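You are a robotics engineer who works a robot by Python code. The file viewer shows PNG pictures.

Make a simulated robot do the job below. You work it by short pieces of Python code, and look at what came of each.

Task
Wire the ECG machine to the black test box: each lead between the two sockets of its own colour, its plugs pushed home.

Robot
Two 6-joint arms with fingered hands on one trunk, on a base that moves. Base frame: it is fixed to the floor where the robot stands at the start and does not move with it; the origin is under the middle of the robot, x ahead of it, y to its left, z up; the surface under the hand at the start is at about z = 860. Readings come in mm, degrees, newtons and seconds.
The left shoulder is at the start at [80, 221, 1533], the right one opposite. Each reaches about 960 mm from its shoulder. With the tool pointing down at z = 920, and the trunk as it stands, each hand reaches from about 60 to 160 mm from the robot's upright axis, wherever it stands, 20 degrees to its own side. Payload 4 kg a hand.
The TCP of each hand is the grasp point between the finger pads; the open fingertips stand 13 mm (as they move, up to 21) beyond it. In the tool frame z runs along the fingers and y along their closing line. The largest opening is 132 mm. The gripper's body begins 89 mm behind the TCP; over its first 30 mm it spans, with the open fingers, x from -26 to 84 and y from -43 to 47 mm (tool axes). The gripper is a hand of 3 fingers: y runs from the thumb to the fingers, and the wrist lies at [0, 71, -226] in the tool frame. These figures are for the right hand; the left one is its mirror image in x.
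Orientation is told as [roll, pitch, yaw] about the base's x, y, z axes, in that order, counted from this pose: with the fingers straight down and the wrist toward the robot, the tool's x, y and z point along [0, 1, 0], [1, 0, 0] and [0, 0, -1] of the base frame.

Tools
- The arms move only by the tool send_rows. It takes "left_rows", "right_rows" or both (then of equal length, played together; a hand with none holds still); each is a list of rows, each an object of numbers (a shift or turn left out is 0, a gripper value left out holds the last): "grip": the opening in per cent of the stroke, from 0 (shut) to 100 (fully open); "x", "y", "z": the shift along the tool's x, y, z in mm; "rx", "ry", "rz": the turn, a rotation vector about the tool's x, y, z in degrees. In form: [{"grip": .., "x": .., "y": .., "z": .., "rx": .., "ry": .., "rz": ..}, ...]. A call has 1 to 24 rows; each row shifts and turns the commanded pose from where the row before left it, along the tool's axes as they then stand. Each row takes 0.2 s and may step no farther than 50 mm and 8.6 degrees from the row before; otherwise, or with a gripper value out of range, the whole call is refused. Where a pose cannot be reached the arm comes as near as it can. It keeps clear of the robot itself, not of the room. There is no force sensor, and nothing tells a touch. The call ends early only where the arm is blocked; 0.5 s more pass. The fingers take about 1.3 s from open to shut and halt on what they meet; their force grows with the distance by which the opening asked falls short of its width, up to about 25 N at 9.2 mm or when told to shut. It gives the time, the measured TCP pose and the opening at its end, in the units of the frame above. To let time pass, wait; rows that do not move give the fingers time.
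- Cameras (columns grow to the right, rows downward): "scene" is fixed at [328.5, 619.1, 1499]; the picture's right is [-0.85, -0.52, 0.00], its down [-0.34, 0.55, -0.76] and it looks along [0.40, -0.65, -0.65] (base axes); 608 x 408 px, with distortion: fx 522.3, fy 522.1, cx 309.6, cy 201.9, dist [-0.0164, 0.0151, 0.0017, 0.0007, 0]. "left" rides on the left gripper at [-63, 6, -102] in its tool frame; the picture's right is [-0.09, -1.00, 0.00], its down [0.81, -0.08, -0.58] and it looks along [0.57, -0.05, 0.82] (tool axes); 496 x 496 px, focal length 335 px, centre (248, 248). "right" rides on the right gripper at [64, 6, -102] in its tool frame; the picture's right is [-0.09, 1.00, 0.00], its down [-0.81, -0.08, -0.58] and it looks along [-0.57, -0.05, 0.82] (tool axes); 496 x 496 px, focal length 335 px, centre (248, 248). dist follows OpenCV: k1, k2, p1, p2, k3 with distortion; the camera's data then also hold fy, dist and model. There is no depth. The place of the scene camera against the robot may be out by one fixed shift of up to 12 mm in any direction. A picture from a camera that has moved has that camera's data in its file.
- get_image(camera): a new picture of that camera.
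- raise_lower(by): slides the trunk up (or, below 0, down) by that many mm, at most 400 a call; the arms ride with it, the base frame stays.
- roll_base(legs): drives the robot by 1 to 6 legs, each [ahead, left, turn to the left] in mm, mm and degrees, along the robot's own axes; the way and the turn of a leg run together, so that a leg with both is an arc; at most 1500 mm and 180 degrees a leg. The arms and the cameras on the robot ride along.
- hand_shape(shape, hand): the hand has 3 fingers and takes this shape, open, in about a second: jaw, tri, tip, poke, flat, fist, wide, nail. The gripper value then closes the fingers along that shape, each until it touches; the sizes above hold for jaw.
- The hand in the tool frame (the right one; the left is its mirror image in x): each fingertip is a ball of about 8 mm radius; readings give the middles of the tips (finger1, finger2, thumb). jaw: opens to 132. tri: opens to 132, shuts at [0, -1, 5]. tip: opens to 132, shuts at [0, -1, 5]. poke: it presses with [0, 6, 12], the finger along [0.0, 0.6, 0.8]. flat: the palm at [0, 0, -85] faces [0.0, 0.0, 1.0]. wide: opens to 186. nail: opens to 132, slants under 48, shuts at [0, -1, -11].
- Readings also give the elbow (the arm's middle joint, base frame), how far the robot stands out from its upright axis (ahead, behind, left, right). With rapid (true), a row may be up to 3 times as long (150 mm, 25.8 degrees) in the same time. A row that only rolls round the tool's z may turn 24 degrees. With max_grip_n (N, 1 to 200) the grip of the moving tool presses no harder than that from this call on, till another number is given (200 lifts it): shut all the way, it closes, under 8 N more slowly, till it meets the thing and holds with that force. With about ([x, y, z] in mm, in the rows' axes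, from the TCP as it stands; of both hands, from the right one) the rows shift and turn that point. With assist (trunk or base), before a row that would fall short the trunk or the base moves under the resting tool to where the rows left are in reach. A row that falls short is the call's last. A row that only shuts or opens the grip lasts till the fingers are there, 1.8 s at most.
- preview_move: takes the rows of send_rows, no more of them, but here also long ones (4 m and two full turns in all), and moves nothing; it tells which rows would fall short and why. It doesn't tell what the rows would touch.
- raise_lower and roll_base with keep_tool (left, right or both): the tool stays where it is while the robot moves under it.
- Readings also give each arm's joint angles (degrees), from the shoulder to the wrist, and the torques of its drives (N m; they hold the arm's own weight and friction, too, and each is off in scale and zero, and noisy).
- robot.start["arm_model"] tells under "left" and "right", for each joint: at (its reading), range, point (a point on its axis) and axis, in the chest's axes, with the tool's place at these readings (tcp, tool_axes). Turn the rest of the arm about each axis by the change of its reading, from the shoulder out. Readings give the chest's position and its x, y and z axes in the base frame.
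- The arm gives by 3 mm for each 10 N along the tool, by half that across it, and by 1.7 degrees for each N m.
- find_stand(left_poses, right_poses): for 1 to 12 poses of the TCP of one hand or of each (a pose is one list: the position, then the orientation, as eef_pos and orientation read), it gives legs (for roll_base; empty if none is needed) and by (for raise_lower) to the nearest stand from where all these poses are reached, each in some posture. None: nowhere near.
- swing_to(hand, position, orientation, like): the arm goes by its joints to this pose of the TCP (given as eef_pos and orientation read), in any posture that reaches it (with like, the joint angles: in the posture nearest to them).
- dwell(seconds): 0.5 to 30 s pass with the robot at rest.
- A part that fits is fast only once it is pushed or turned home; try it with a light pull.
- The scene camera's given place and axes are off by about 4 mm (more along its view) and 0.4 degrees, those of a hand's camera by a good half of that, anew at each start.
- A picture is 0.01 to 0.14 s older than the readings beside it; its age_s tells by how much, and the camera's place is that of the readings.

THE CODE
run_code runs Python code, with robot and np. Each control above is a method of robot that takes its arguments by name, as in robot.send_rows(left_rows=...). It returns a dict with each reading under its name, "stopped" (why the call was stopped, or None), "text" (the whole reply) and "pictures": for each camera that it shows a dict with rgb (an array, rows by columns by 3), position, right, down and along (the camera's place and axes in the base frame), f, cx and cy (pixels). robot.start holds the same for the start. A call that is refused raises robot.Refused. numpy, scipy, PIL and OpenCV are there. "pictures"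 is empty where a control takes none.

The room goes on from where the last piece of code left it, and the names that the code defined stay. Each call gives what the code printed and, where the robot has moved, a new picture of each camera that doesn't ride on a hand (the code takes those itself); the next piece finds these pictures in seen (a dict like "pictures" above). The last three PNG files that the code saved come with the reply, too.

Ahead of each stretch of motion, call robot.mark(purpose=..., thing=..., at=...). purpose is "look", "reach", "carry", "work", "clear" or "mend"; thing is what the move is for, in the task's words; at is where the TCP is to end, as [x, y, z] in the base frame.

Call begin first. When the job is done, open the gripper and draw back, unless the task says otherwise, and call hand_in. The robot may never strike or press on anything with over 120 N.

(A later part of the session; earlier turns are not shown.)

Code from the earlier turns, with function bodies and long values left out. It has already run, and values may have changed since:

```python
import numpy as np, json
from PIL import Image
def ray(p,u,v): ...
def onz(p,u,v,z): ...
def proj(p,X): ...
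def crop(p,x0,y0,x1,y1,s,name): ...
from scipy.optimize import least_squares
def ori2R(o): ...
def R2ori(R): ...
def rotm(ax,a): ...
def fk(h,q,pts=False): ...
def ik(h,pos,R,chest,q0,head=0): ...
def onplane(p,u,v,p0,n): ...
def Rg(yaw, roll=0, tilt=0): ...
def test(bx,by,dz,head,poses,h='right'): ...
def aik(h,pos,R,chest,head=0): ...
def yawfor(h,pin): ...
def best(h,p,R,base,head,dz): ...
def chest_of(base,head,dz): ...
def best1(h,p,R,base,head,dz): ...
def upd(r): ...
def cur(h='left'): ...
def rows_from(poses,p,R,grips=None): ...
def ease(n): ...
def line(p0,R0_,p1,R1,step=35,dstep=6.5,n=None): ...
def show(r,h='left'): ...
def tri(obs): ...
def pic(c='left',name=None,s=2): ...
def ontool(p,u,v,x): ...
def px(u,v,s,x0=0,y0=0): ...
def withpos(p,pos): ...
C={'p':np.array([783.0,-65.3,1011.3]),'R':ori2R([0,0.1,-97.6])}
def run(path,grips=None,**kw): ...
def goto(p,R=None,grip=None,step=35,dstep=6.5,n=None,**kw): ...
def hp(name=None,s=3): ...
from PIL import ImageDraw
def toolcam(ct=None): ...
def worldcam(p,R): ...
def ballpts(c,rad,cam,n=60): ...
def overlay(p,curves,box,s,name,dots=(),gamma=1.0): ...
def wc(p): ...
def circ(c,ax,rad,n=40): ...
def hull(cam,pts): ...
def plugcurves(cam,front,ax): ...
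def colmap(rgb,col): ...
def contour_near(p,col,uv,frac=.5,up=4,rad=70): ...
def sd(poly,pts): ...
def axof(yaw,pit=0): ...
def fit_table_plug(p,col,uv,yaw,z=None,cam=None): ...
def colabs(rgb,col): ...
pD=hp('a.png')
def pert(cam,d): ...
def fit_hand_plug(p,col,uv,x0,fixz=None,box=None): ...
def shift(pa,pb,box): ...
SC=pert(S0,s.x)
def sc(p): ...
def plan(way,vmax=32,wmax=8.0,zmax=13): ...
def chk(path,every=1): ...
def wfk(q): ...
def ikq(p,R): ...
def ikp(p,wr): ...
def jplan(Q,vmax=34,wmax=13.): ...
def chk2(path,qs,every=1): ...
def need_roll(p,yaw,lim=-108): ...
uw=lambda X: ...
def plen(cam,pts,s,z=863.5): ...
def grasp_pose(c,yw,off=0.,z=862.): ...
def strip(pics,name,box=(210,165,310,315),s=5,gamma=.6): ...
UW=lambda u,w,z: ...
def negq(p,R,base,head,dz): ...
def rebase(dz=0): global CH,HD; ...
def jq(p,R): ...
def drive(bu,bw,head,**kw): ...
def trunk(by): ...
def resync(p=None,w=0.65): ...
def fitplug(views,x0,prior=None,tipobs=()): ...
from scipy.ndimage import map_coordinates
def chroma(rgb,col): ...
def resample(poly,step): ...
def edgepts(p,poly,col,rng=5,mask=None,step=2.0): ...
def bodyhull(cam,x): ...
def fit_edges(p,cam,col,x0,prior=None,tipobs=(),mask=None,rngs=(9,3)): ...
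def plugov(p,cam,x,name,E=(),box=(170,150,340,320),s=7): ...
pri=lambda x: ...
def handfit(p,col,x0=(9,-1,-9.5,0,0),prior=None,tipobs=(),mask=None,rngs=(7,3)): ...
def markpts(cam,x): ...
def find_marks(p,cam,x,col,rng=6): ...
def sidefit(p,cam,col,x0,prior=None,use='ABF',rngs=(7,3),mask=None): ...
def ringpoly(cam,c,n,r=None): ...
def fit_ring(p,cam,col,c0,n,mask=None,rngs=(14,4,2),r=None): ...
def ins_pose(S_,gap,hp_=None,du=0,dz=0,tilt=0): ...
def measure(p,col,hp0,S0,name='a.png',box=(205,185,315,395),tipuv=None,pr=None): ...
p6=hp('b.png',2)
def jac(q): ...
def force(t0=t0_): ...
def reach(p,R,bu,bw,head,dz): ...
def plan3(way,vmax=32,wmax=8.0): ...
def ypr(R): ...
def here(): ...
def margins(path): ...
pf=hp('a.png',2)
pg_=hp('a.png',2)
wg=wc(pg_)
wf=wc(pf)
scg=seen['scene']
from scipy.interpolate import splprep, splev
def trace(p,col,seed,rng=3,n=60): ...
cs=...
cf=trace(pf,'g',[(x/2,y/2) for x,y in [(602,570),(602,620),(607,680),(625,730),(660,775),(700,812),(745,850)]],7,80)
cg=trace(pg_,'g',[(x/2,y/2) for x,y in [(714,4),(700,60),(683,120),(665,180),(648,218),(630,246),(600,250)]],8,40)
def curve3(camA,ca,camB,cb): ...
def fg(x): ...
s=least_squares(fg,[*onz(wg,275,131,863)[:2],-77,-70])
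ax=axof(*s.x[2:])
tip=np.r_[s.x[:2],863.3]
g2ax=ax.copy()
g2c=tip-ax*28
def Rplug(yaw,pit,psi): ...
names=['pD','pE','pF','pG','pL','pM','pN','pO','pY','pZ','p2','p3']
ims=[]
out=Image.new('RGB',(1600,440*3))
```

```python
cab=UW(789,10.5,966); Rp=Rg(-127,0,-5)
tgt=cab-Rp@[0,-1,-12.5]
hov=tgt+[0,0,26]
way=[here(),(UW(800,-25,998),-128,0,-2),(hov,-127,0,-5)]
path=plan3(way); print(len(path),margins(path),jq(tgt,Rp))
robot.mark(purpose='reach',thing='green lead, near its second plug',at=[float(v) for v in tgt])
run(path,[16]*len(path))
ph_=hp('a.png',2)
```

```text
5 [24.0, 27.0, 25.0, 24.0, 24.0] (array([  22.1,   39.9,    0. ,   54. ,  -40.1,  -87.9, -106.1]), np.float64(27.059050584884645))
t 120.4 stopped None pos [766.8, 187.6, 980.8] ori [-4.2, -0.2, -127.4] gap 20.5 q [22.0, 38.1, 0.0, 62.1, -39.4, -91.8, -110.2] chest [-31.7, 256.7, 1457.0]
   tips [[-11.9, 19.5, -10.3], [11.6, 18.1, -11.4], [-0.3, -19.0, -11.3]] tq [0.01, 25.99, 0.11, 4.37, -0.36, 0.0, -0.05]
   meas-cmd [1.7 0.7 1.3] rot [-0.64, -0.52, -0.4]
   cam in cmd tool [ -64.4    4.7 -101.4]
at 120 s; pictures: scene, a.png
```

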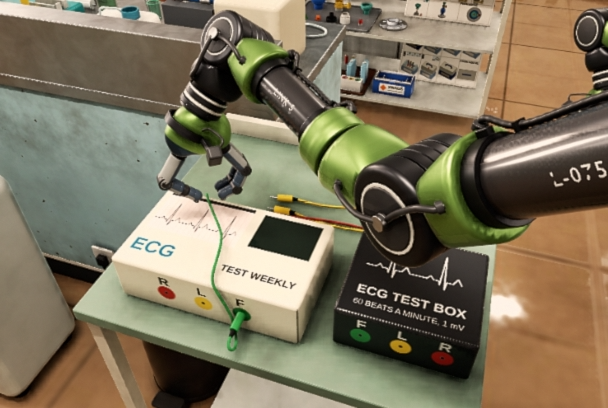

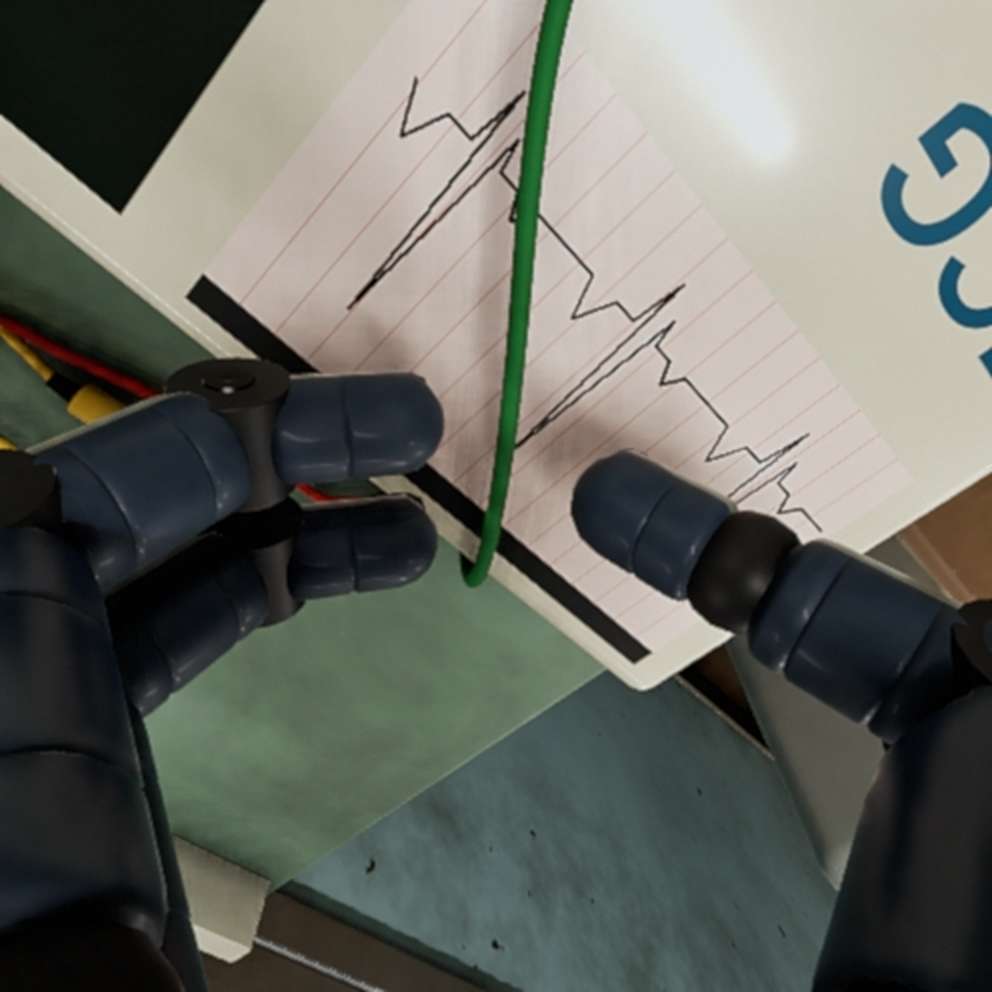

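```python
wh=wc(ph_)
chh=trace(ph_,'g',[(x/2,y/2) for x,y in [(557,5),(540,100),(527,210),(518,320),(510,420),(498,490),(486,555),(474,580)]],9,100)
Cp,CR=ph_['C']
for nm_,X in (('h-f',curve3(wh,chh[::6],wf,cf)),('h-s',curve3(wh,chh[::6],SC,cs)),('h-g',curve3(wh,chh[::4],wg,cg))):
    print(nm_); 
    for x in X: print('  ',uw(x),round(x[2],1),CR.T@(x-tgt))
def width(p,col,Q,rng=12):
    D=np.gradient(Q,axis=0); D/=np.linalg.norm(D,axis=1)[:,None]; N=D[:,::-1]*[-1,1]; o=np.arange(-rng,rng+.01,.1); out=[]
    img=p['rgb'].astype(float)
    for q,nn in zip(Q,N):
        xy=q+o[:,None]*nn; g=map_coordinates(img[...,0 if col=='g' else 1],[xy[:,1],xy[:,0]],order=1,mode='nearest'); m=len(o)//2; dg=np.gradient(g)
        i=dg[:m].argmin(); j=m+dg[m:].argmax()
        wi=np.clip(-dg[max(0,i-15):i+16],0,None); wj=np.clip(dg[j-15:j+16],0,None)
        out.append((wj@o[j-15:j+16])/wj.sum()-(wi@o[max(0,i-15):i+16])/wi.sum())
    return np.array(out)
ww=width(ph_,'g',chh)
for i in range(5,85,10): print(chh[i],np.median(ww[i-4:i+5]))
cr=trace(pg_,'r',[(x/2,y/2) for x,y in [(160,77),(240,120),(300,162),(360,204)]],6,40); wr=width(pg_,'r',cr,7)
print('red dia',np.median([w_*((onz(wg,*q,863.3)-wg['position'])@wg['along'])/335 for q,w_ in zip(cr,wr)]))
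c6=trace(p6,'g',[(250,162),(255,180),(257,195)],9,12); print(width(p6,'g',c6,11))
```

```text
h-f
   (745.1, 69.5) 917.4 [-68.9  -5.3  42.3]
   (745.8, 62.8) 967.4 [-67.7  -1.6  -8. ]
   (748.1, 59.3) 967.3 [-63.6  -1.1  -8.2]
   (750.6, 55.7) 967.0 [-59.2  -0.7  -8.3]
   (753.3, 52.1) 966.9 [-54.7  -0.4  -8.6]
   (756.3, 48.3) 966.7 [-49.9  -0.3  -8.9]
   (759.5, 44.5) 966.6 [-44.8  -0.3  -9.1]
   (763.0, 40.5) 966.5 [-39.6  -0.4  -9.6]
   (766.7, 36.4) 966.6 [-34.1  -0.6 -10.1]
   (770.5, 31.9) 966.4 [-28.2  -0.6 -10.4]
   (774.7, 27.3) 966.4 [-22.1  -0.9 -11. ]
   (779.0, 22.4) 966.1 [-15.5  -1.  -11.3]
   (783.3, 17.3) 966.7 [ -8.9  -1.1 -12.4]
   (788.7, 11.1) 964.3 [ -0.5  -1.2 -10.7]
   (793.4, 5.2) 964.7 [  7.   -0.9 -11.8]
   (799.1, -2.0) 963.1 [ 16.3  -0.7 -11. ]
   (805.9, -11.2) 959.1 [28. -0. -8.]
   (814.9, -22.9) 951.8 [43.3  0.7 -2. ]
h-s
   (748.1, 59.4) 966.8 [-63.5  -1.1  -7.7]
   (748.1, 60.2) 958.4 [-63.5  -1.7   0.7]
   (750.6, 55.8) 965.8 [-59.2  -0.8  -7.1]
   (751.0, 57.0) 949.3 [-58.4  -1.8   9.4]
   (753.4, 52.1) 966.1 [-54.6  -0.5  -7.9]
   (754.7, 53.3) 937.6 [-52.1  -2.3  20.5]
   (756.4, 48.3) 965.7 [-49.7  -0.4  -7.8]
   (759.3, 48.7) 926.1 [-44.7  -2.8  31.5]
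   (759.6, 44.4) 965.8 [-44.7  -0.3  -8.4]
   (765.0, 43.2) 911.6 [-35.5  -3.7  45.3]
   (763.1, 40.4) 965.6 [-39.4  -0.5  -8.6]
   (766.8, 36.3) 966.2 [-34.   -0.6  -9.7]
   (770.8, 31.8) 965.3 [-27.9  -0.7  -9.3]
   (774.7, 27.3) 966.1 [-22.   -0.9 -10.7]
   (779.2, 22.3) 965.4 [-15.2  -1.1 -10.6]
   (783.7, 17.0) 965.2 [ -8.2  -1.2 -11. ]
   (788.4, 11.4) 965.1 [ -0.9  -1.1 -11.5]
   (791.1, 7.3) 970.6 [  3.4  -0.5 -17.5]
   (798.5, -1.5) 964.4 [ 15.4  -0.6 -12.3]
   (807.7, -13.0) 955.2 [30.8 -0.2 -4.4]
   (812.1, -20.0) 957.2 [38.9  0.9 -7. ]
h-g
   (795.2, -0.4) 978.4 [ 11.2   1.3 -25.9]
   (801.3, -6.7) 973.2 [ 20.4   0.6 -21.5]
   (835.8, -41.4) 901.2 [75.3 -3.4 46. ]
   (802.4, -9.8) 976.6 [ 23.1   1.9 -25.2]
   (830.1, -38.8) 921.5 [67.9 -0.8 26.3]
[275.2  16.9] 12.566450274407522
[270.2  45.9] 12.138600603489945
[266.3  75.1] 11.629514261860965
[262.9 104.3] 13.588465365310501
[260.8 133.7] 10.501034964095055
[258.3 163. ] 10.22362705068959
[255.5 192.4] 9.760506888192728
[252.4 221.5] 9.211237708440272
red dia 3.855232743705761
[13.  13.4 12.5 12.7 12.3 15.6 13.9 13.7 13.4 13.2 13.5 14. ]
at 120 s; pictures: none, as the robot has not moved
```

```python
t2=tgt-[0,0,1.0]
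run([(t2+[0,0,17],Rp),(t2+[0,0,5],Rp),(t2,Rp)],[14,12,10])
run([(t2,Rp),(t2,Rp)],[0,0],max_grip_n=10)
pi_=hp('a.png',2)
```

```text
t 121.5 stopped None pos [767.0, 185.5, 953.8] ori [-4.3, -0.2, -127.2] gap 13.1 q [21.9, 38.0, 0.0, 57.9, -39.4, -88.6, -107.4] chest [-31.6, 256.6, 1457.0]
   tips [[-11.8, 14.0, -11.1], [12.2, 14.3, -11.9], [0.2, -14.4, -13.1]] tq [0.6, 24.94, -0.04, 4.39, -0.3, -0.03, -0.05]
   meas-cmd [ 1.9 -1.4  1.3] rot [-0.58, -0.44, -0.2]
t 122.9 stopped None pos [766.9, 185.4, 953.6] ori [-4.3, -0.2, -127.2] gap 0.1 q [21.9, 38.0, 0.0, 57.9, -39.4, -88.5, -107.4] chest [-31.5, 256.5, 1457.0]
   tips [[-11.9, 4.9, -9.6], [11.8, 5.4, -9.9], [0.5, -6.7, -11.2]] tq [0.83, 25.24, -0.28, 5.4, -0.48, -0.17, -0.1]
   meas-cmd [ 1.8 -1.5  1.1] rot [-0.58, -0.44, -0.2]
   cam in cmd tool [ -65.     5.5 -102.7]
at 123 s; pictures: scene, a.png
```

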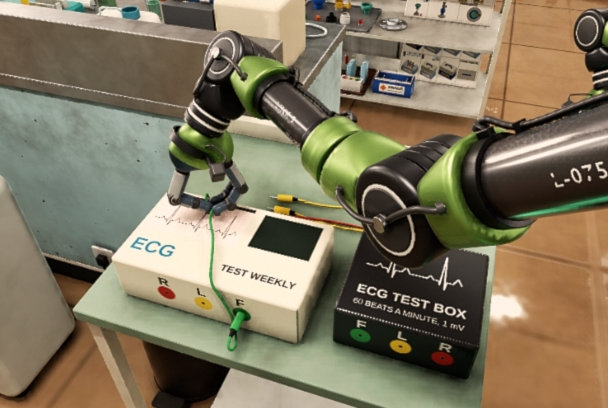

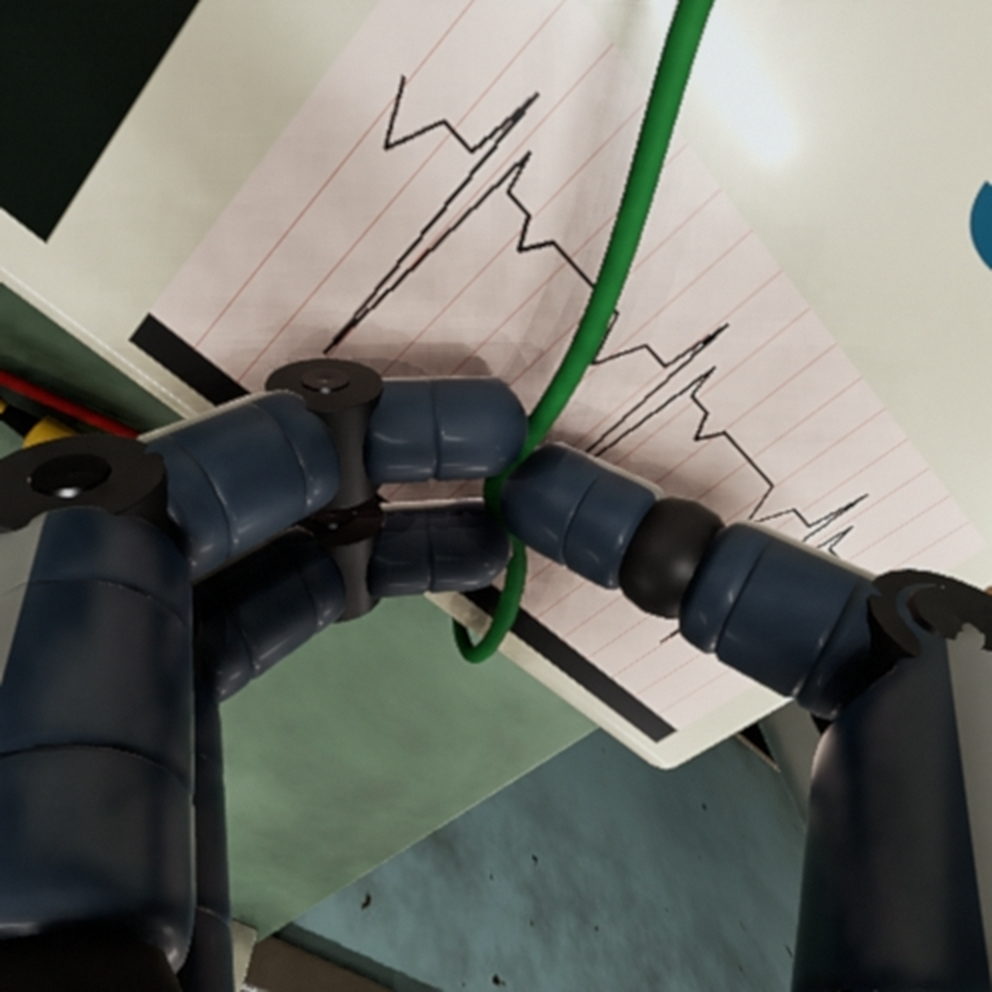

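```python
way=[here(),(UW(786,9,1000),-127,0,-4),(UW(778,16,1050),-128,0,-2),(UW(755,48,1072),-130,0,0)]
path=plan3(way,vmax=22); print(len(path),margins(path))
robot.mark(purpose='carry',thing='second green plug, by its cable, onto the ECG top',at=[float(v) for v in UW(690,110,945)])
run(path)
pj=hp('a.png',2)
Image.fromarray(seen['scene']['rgb']).crop((130,90,330,360)).resize((800,1080),Image.BICUBIC).save('b.png') if False else None
sj=robot.get_image(camera='scene')['pictures']['scene']; Image.fromarray(sj['rgb']).crop((130,90,330,360)).resize((800,1080),Image.BICUBIC).save('b.png')
```

```text
9 [26.0, 24.0, 22.0, 20.0, 18.0, 16.0, 14.0, 13.0, 13.0]
t 125.2 stopped None pos [725.2, 216.4, 1074.4] ori [0.6, 0.3, -130.1] gap 0.1 q [23.6, 30.4, 0.0, 91.5, -38.7, -102.7, -123.8] chest [-31.8, 256.7, 1457.0]
   tips [[-11.9, 4.9, -9.6], [11.8, 5.4, -9.9], [0.5, -6.7, -11.2]] tq [-0.19, 21.08, -0.88, 5.28, -0.37, 0.19, -0.12]
   meas-cmd [0.2 0.4 2.4] rot [-0.16, -0.65, -0.1]
   cam in cmd tool [ -66.2    7.1 -102.7]
at 126 s; pictures: scene, a.png, b.png
```

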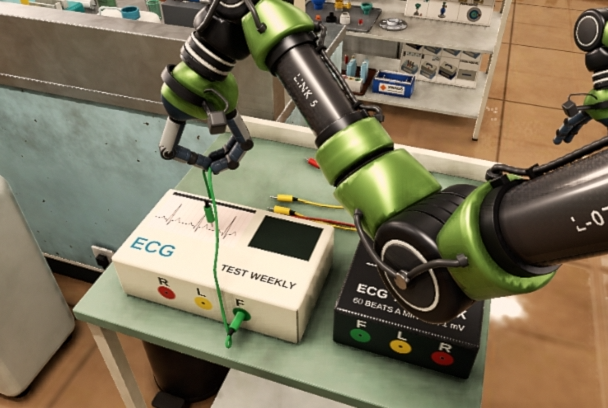

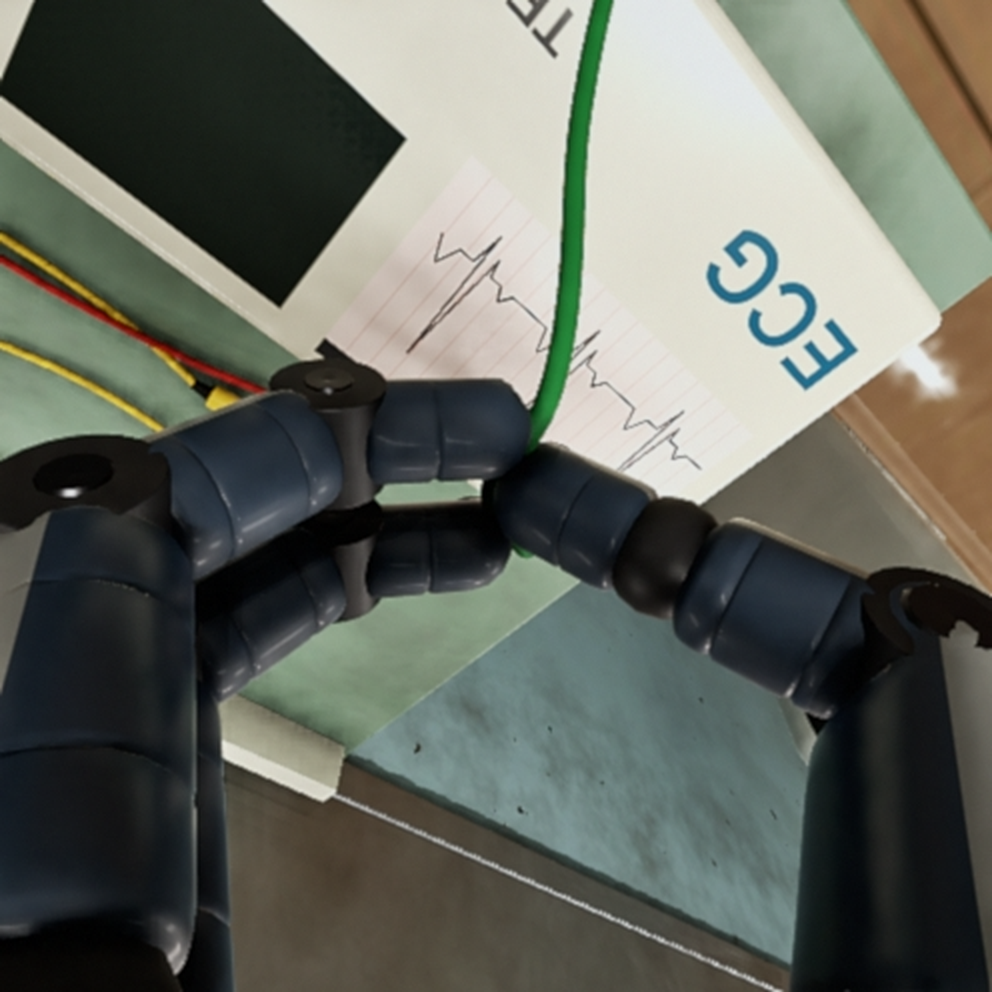

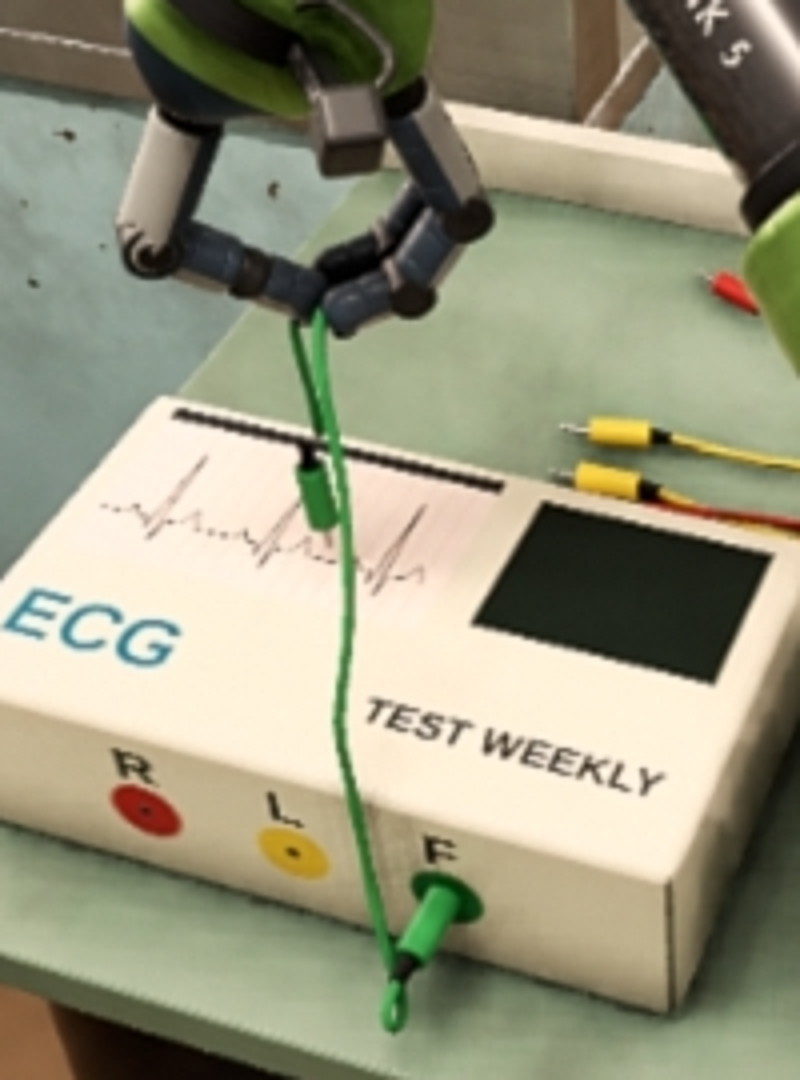

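```python
for z_ in (945,955,965): print(z_,uw(onz(SC,212.3,227.5,z_)))
way=[here(),(UW(738,66,1052),-130,0,0),(UW(712,95,1010),-131,0,0),(UW(690,118,965),-132,0,0),(UW(685,123,948),-132,0,0)]
path=plan3(way,vmax=20); print(len(path),margins(path))
run(path)
pk=hp('a.png',2)
sk=robot.get_image(camera='scene')['pictures']['scene']; Image.fromarray(sk['rgb']).crop((130,130,330,400)).resize((800,1080),Image.BICUBIC).save('b.png')
```

```text
945 (776.9, 34.4)
955 (771.0, 43.4)
965 (765.1, 52.3)
10 [13.0, 13.0, 14.0, 15.0, 16.0, 18.0, 20.0, 22.0, 23.0, 24.0]
t 131.2 stopped None pos [641.0, 272.1, 947.2] ori [0.3, -0.1, -132.0] gap 0.1 q [26.7, 9.7, 0.0, 100.4, -35.9, -91.0, -120.3] chest [-30.8, 257.3, 1456.9]
   tips [[-11.9, 4.9, -9.6], [11.8, 5.4, -9.9], [0.5, -6.7, -11.2]] tq [1.24, 13.75, -0.5, 5.18, -0.22, 0.08, -0.12]
   meas-cmd [ 1.  -1.3 -0.8] rot [-0.28, -0.16, 0.0]
   cam in cmd tool [ -63.2    6.7 -101.7]
at 131 s; pictures: scene, a.png, b.png
```

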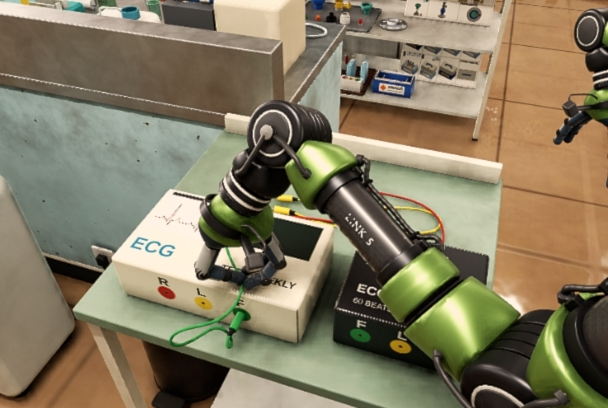

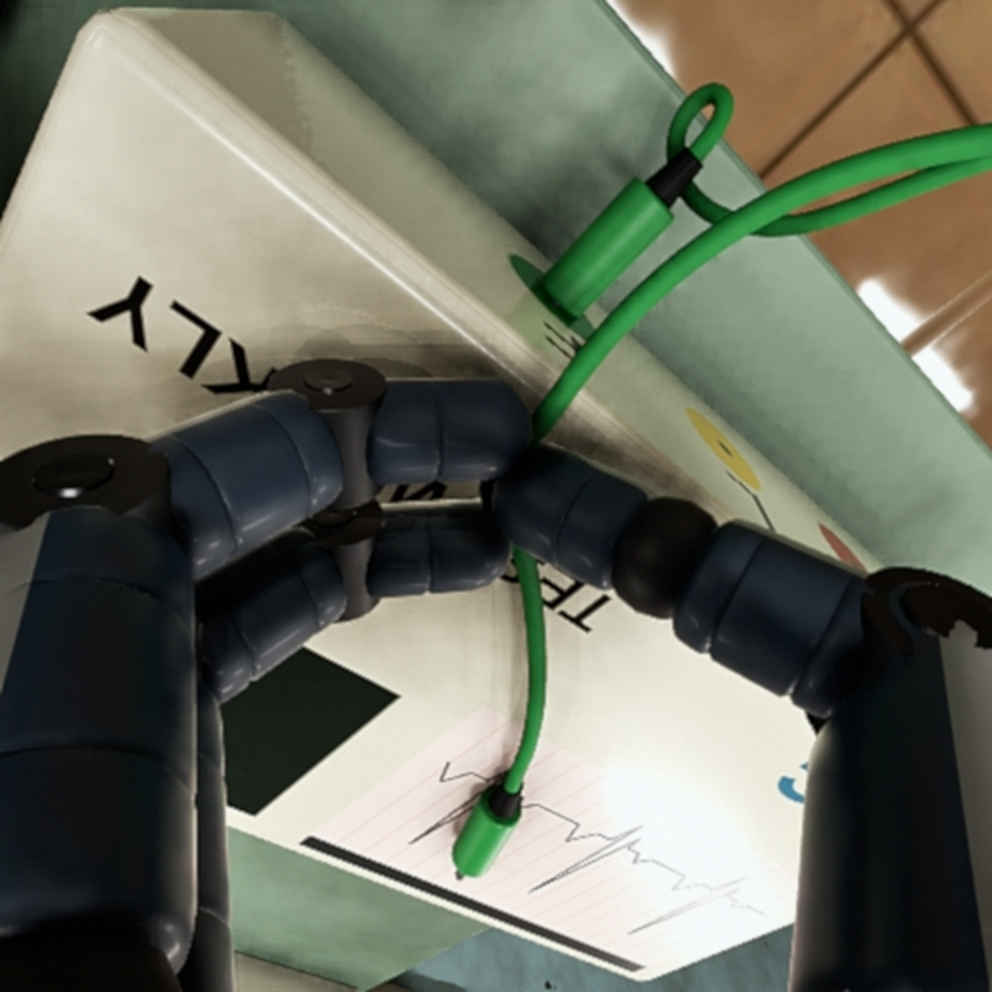

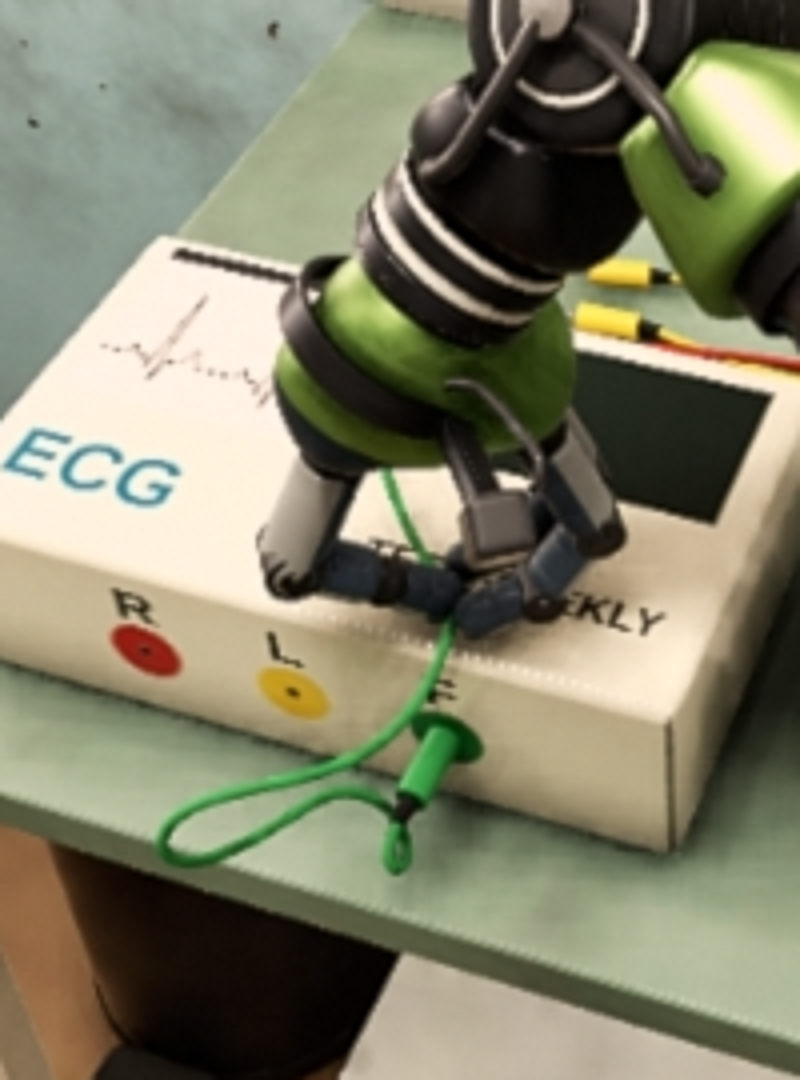

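```python
wk=wc(pk)
c_,yw_,e_=fit_table_plug(pk,'g',(243,419),-55,z=950); print(uw(c_),yw_,e_)
p0_,R_=C['p'].copy(),C['R']
hy=yw_-90
hov=c_-axof(yw_)*5; hov[2]=968
way=[here(),(p0_+[0,0,22],-132,0,0),((p0_+hov)/2+[0,0,22],(hy-132)/2,0,0),(hov,hy,0,0)]
path=plan3(way,vmax=28); print(len(path),margins(path))
robot.mark(purpose='clear',thing='green cable',at=[float(v) for v in p0_+[0,0,22]])
run([(p0_,R_),(p0_,R_)],[15,15])
robot.mark(purpose='reach',thing='second green plug',at=[float(v) for v in (*hov[:2],938)])
run(path,[16]*len(path))
pl_=hp('a.png',2)
sk=robot.get_image(camera='scene')['pictures']['scene']; Image.fromarray(sk['rgb']).crop((130,130,330,400)).resize((800,1080),Image.BICUBIC).save('b.png')
```

```text
(761.2, 28.2) -54.20803080462319 2.503470590062066
7 [23.0, 21.0, 23.0, 25.0, 28.0, 30.0, 32.0]
t 132.8 stopped None pos [640.9, 272.2, 947.2] ori [0.2, -0.1, -132.0] gap 21.6 q [26.7, 9.7, 0.0, 100.4, -35.9, -91.0, -120.3] chest [-30.8, 257.3, 1456.9]
   tips [[-11.4, 18.7, -11.3], [12.8, 18.8, -11.3], [-0.4, -18.1, -11.9]] tq [0.25, 14.73, -0.43, 3.83, -0.35, 0.04, -0.09]
   meas-cmd [ 0.9 -1.2 -0.8] rot [-0.21, -0.08, 0.0]
t 134.8 stopped None pos [733.5, 202.2, 969.0] ori [0.1, 0.0, -144.3] gap 20.8 q [23.4, 25.2, 0.0, 81.7, -32.8, -83.5, -125.7] chest [-30.5, 256.6, 1458.2]
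   tips [[-11.4, 18.7, -11.3], [12.8, 18.8, -11.3], [-0.4, -18.1, -11.9]] tq [0.09, 20.78, -0.14, 5.28, -0.36, 0.09, -0.03]
   meas-cmd [0.9 0.1 1. ] rot [-0.08, -0.06, -0.09]
   cam in cmd tool [ -63.7    6.6 -102.9]
at 135 s; pictures: scene, a.png, b.png
```

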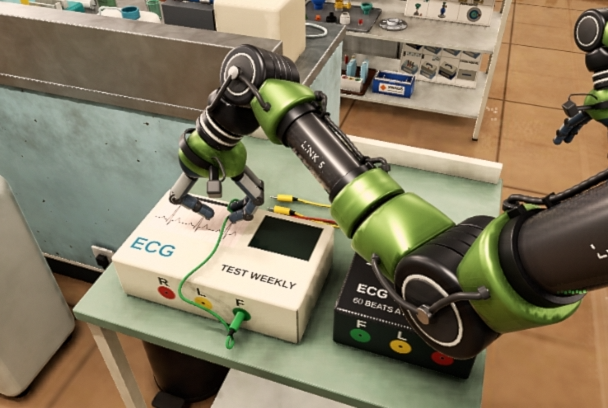

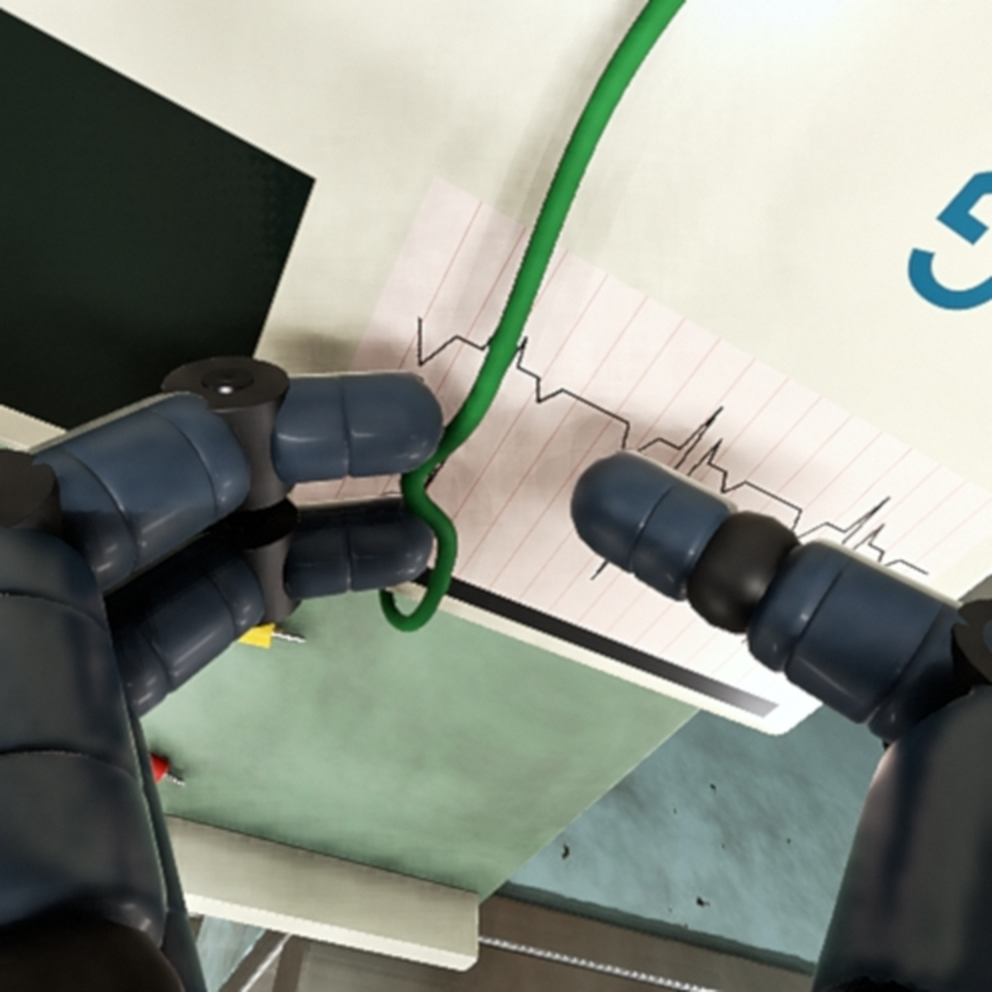

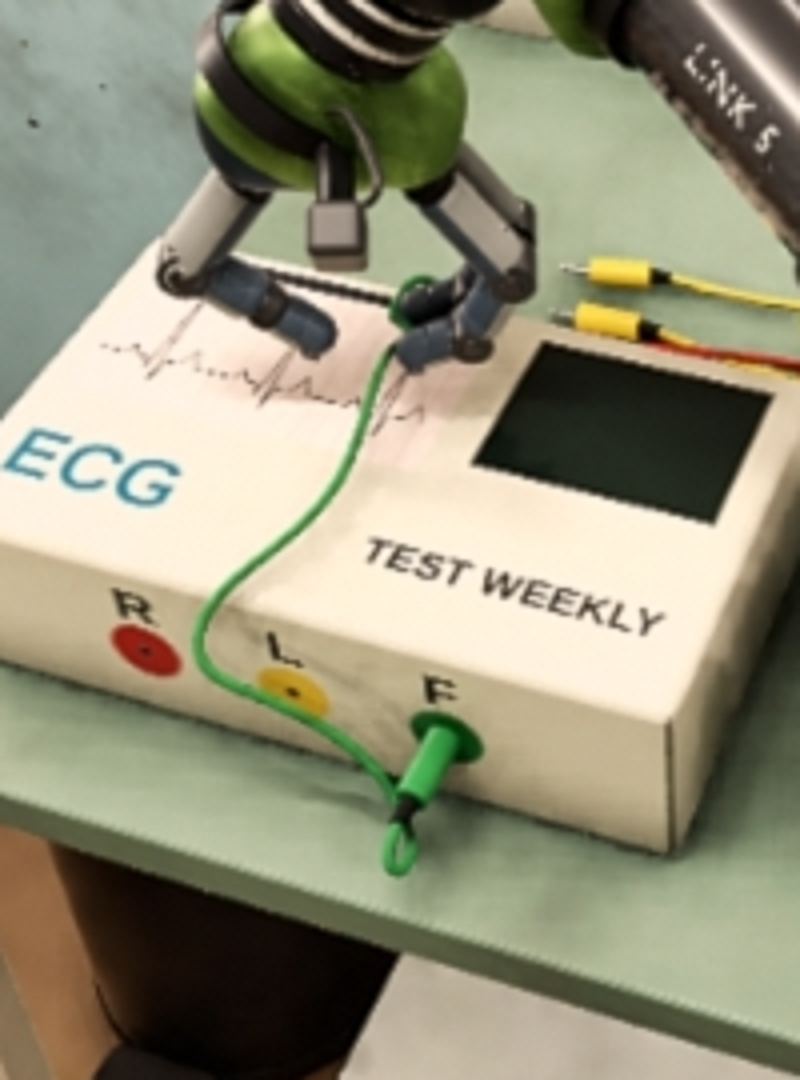

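```python
Image.fromarray((255*(pl_['rgb']/255.)**.45).astype(np.uint8)).crop((130,190,290,330)).resize((1120,980),Image.BICUBIC).save('a.png')
Image.fromarray((255*(sk['rgb']/255.)**.6).astype(np.uint8)).crop((200,175,290,245)).resize((1080,840),Image.BICUBIC).save('b.png')
pr_=robot.get_image(camera='right')['pictures']['right']; Image.fromarray(pr_['rgb']).resize((992,992),Image.BICUBIC).save('c.png')
wl=wc(pl_)
for uv in [(193,297),(204,312),(207,243)]:
    print(uv,[(z_,uw(onz(wl,*uv,z_))) for z_ in (985,970,955,945,920)])
```

```text
(193, 297) [(985, (749.5, 8.9)), (970, (753.3, -5.3)), (955, (757.1, -19.5)), (945, (759.6, -28.9)), (920, (765.9, -52.6))]
(204, 312) [(985, (755.8, 4.0)), (970, (760.7, -11.0)), (955, (765.6, -26.1)), (945, (768.9, -36.1)), (920, (777.0, -61.2))]
(207, 243) [(985, (744.6, 31.5)), (970, (747.5, 21.4)), (955, (750.4, 11.3)), (945, (752.3, 4.6)), (920, (757.2, -12.3))]
at 136 s; pictures: a.png, b.png, c.png
```

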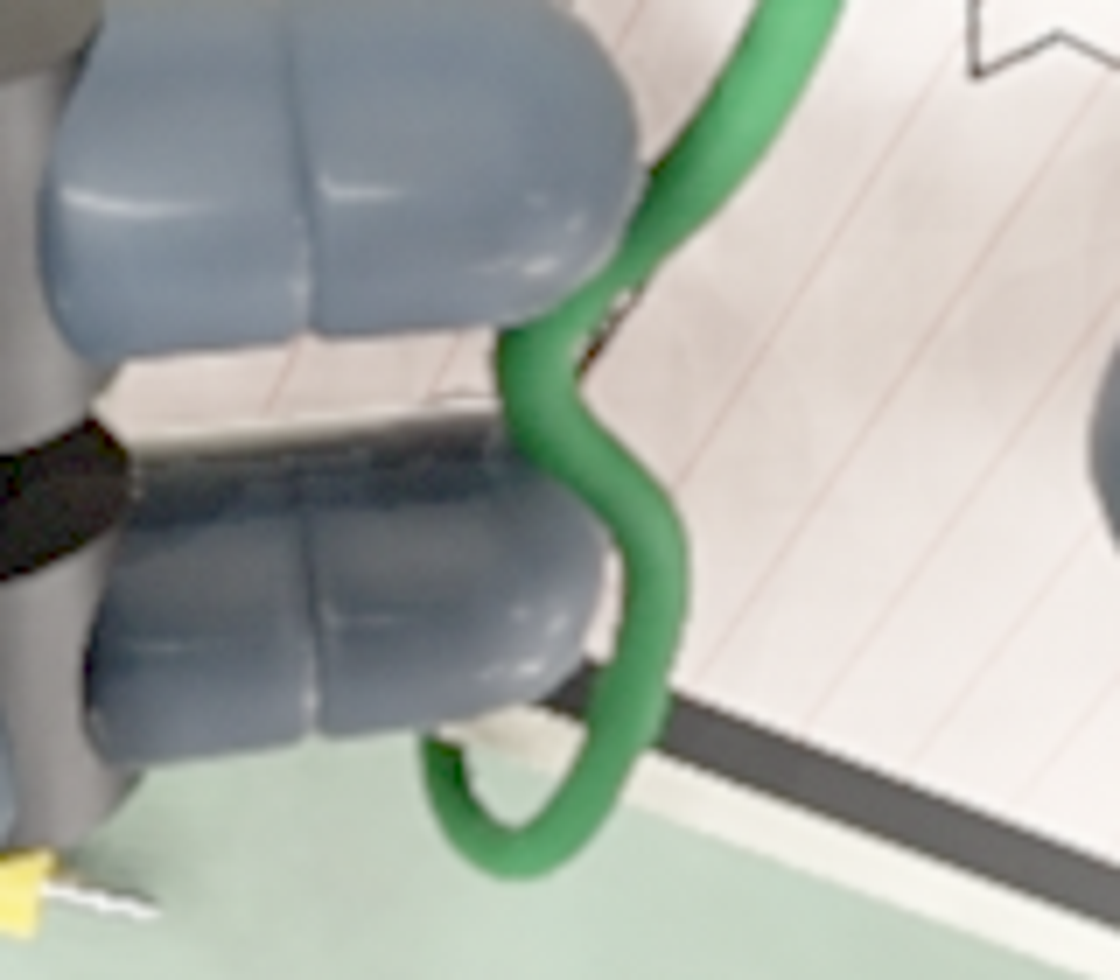

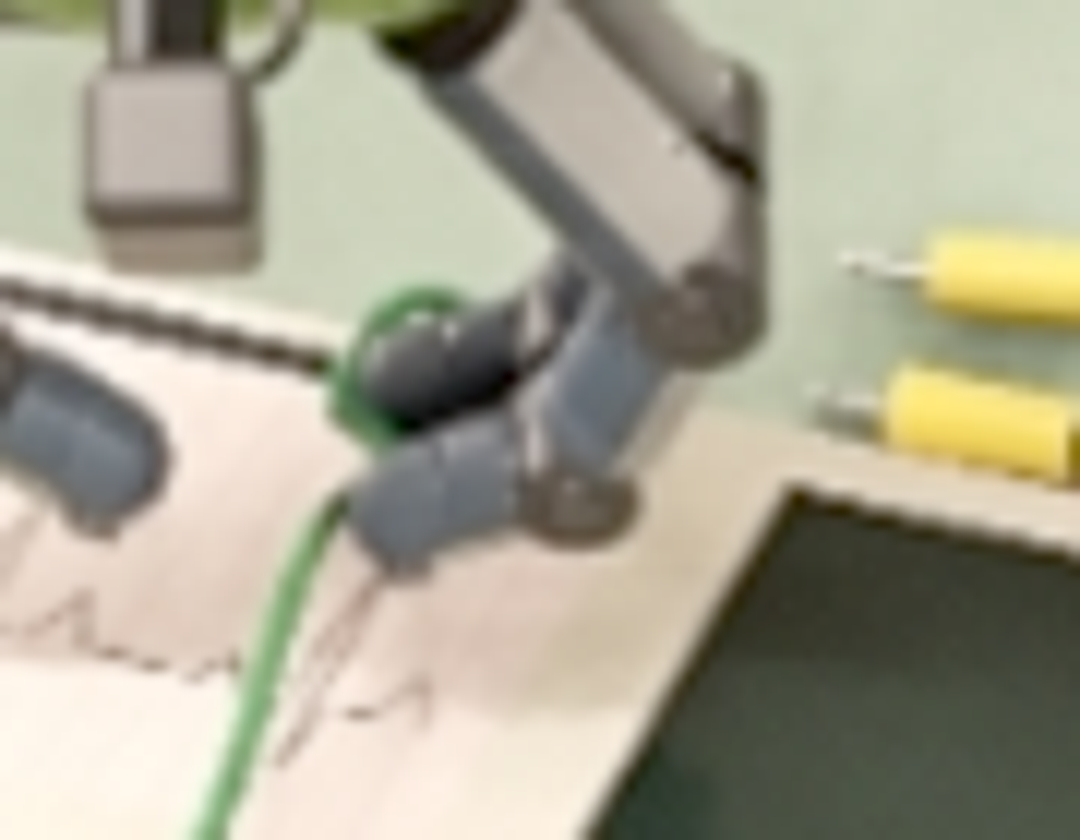

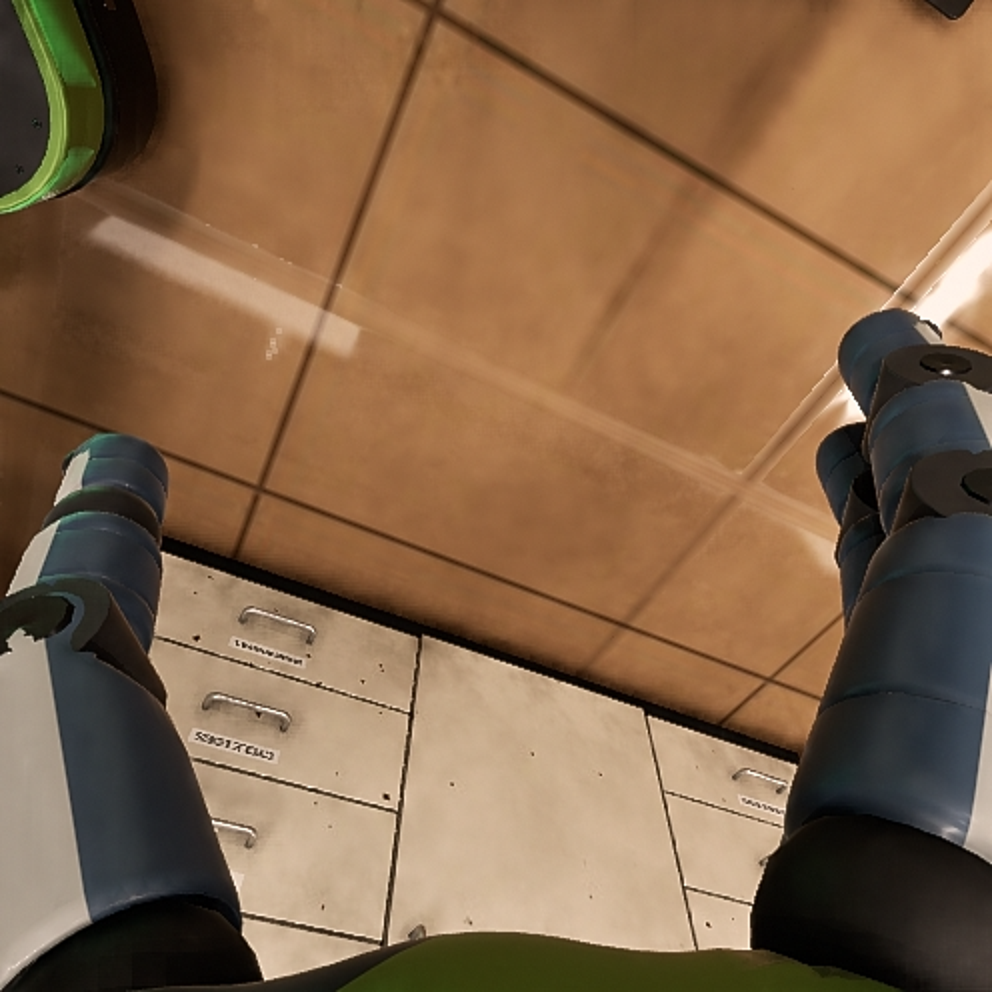

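```python
robot.mark(purpose='mend',thing='second green plug, by its cable, back onto the ECG top',at=[float(v) for v in UW(670,140,965)])
p0_,R_=C['p'].copy(),C['R']
run([(p0_+R_[:,1]*4-[0,0,.5],R_),(p0_+R_[:,1]*8-[0,0,1],R_),(p0_+R_[:,1]*8-[0,0,1],R_)],[0,0,0],max_grip_n=10)
pm_=hp('a.png',2)
```

```text
t 136.8 stopped None pos [726.4, 195.2, 966.8] ori [0.2, 0.0, -144.2] gap 0.0 q [22.6, 24.4, 0.0, 82.6, -33.2, -84.0, -125.0] chest [-30.6, 256.7, 1458.2]
   tips [[-11.4, 6.3, -9.1], [12.5, 6.4, -8.8], [-0.4, -5.7, -10.9]] tq [0.38, 21.67, -0.57, 5.66, -0.32, -0.01, -0.14]
   meas-cmd [ 0.3 -2.2 -0.2] rot [-0.16, -0.12, 0.01]
   cam in cmd tool [ -62.8    7.7 -101.5]
at 137 s; pictures: scene, a.png
```

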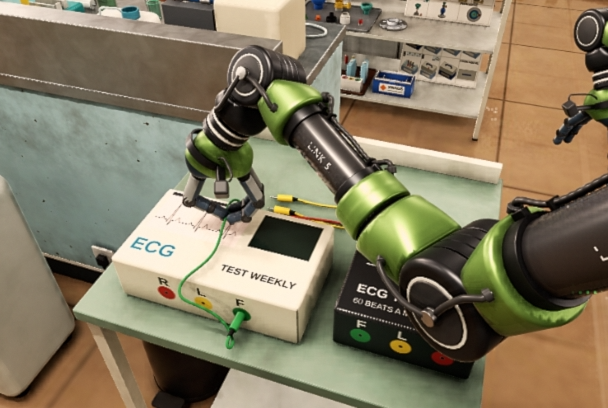

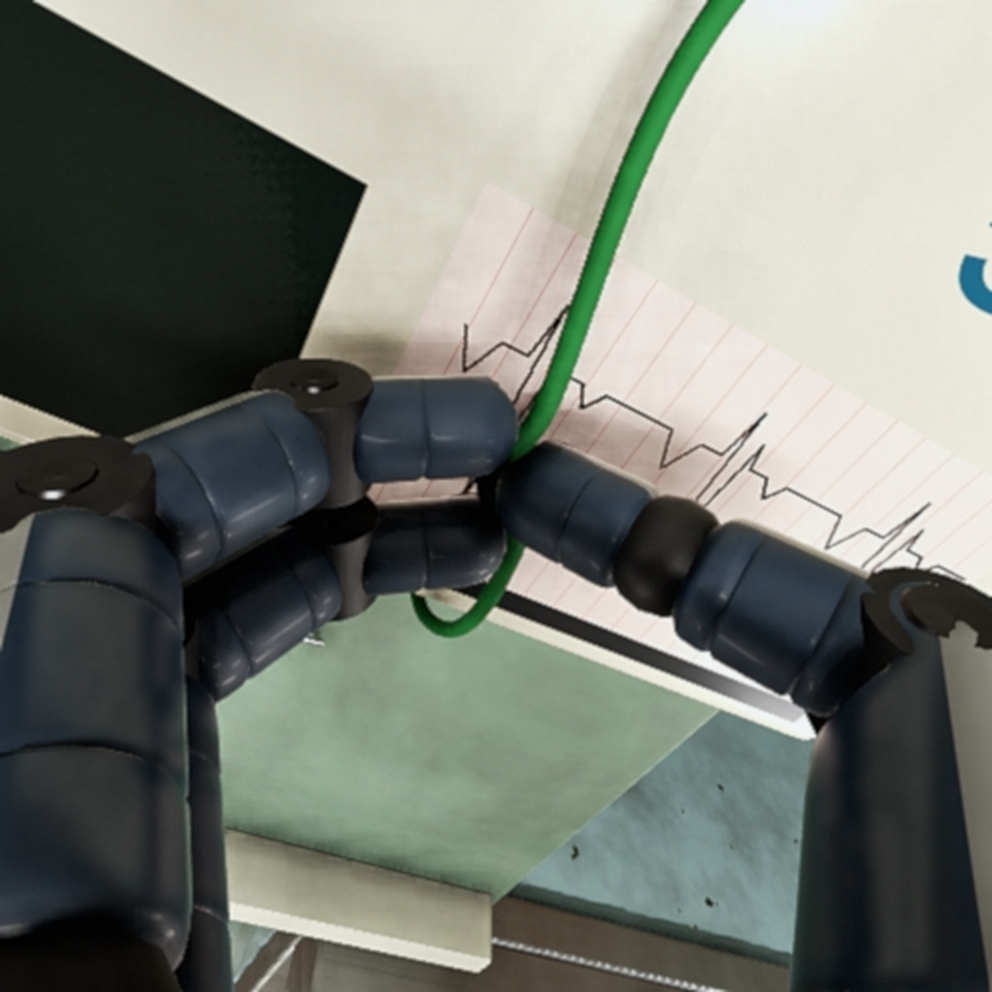

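```python
way=[here(),(UW(753,16,1005),-144,0,0),(UW(750,18,1050),-144,0,0),(UW(735,42,1072),-145,0,0),(UW(712,78,1057),-146,0,0),(UW(689,127,1008),-147,0,0),(UW(673,160,962),-148,0,0)]
path=plan3(way,vmax=22); print(len(path),margins(path))
run(path)
pn_=hp('a.png',2)
def sshot(name='b.png',box=(130,130,330,400),s=4):
    q=robot.get_image(camera='scene')['pictures']['scene']; im=Image.fromarray(q['rgb']).crop(box); im.resize((im.width*s,im.height*s),Image.BICUBIC).save(name); return q
sk=sshot()
```

```text
16 [31.0, 29.0, 26.0, 24.0, 21.0, 19.0, 17.0, 17.0, 18.0, 19.0, 21.0, 23.0, 25.0, 28.0, 30.0, 31.0]
t 141.2 stopped None pos [619.8, 307.2, 962.2] ori [0.6, 0.3, -147.9] gap 0.0 q [32.0, 3.3, 0.0, 110.5, -27.1, -83.2, -138.9] chest [-30.9, 256.8, 1457.7]
   tips [[-12.3, 5.8, -10.2], [12.1, 5.5, -9.8], [-0.1, -6.8, -10.7]] tq [-0.12, 11.54, -0.86, 5.0, -0.24, 0.19, 0.03]
   meas-cmd [-0.2  0.4  0.2] rot [-0.35, -0.57, 0.1]
   cam in cmd tool [ -65.4    7.3 -101. ]
at 141 s; pictures: scene, a.png, b.png
```

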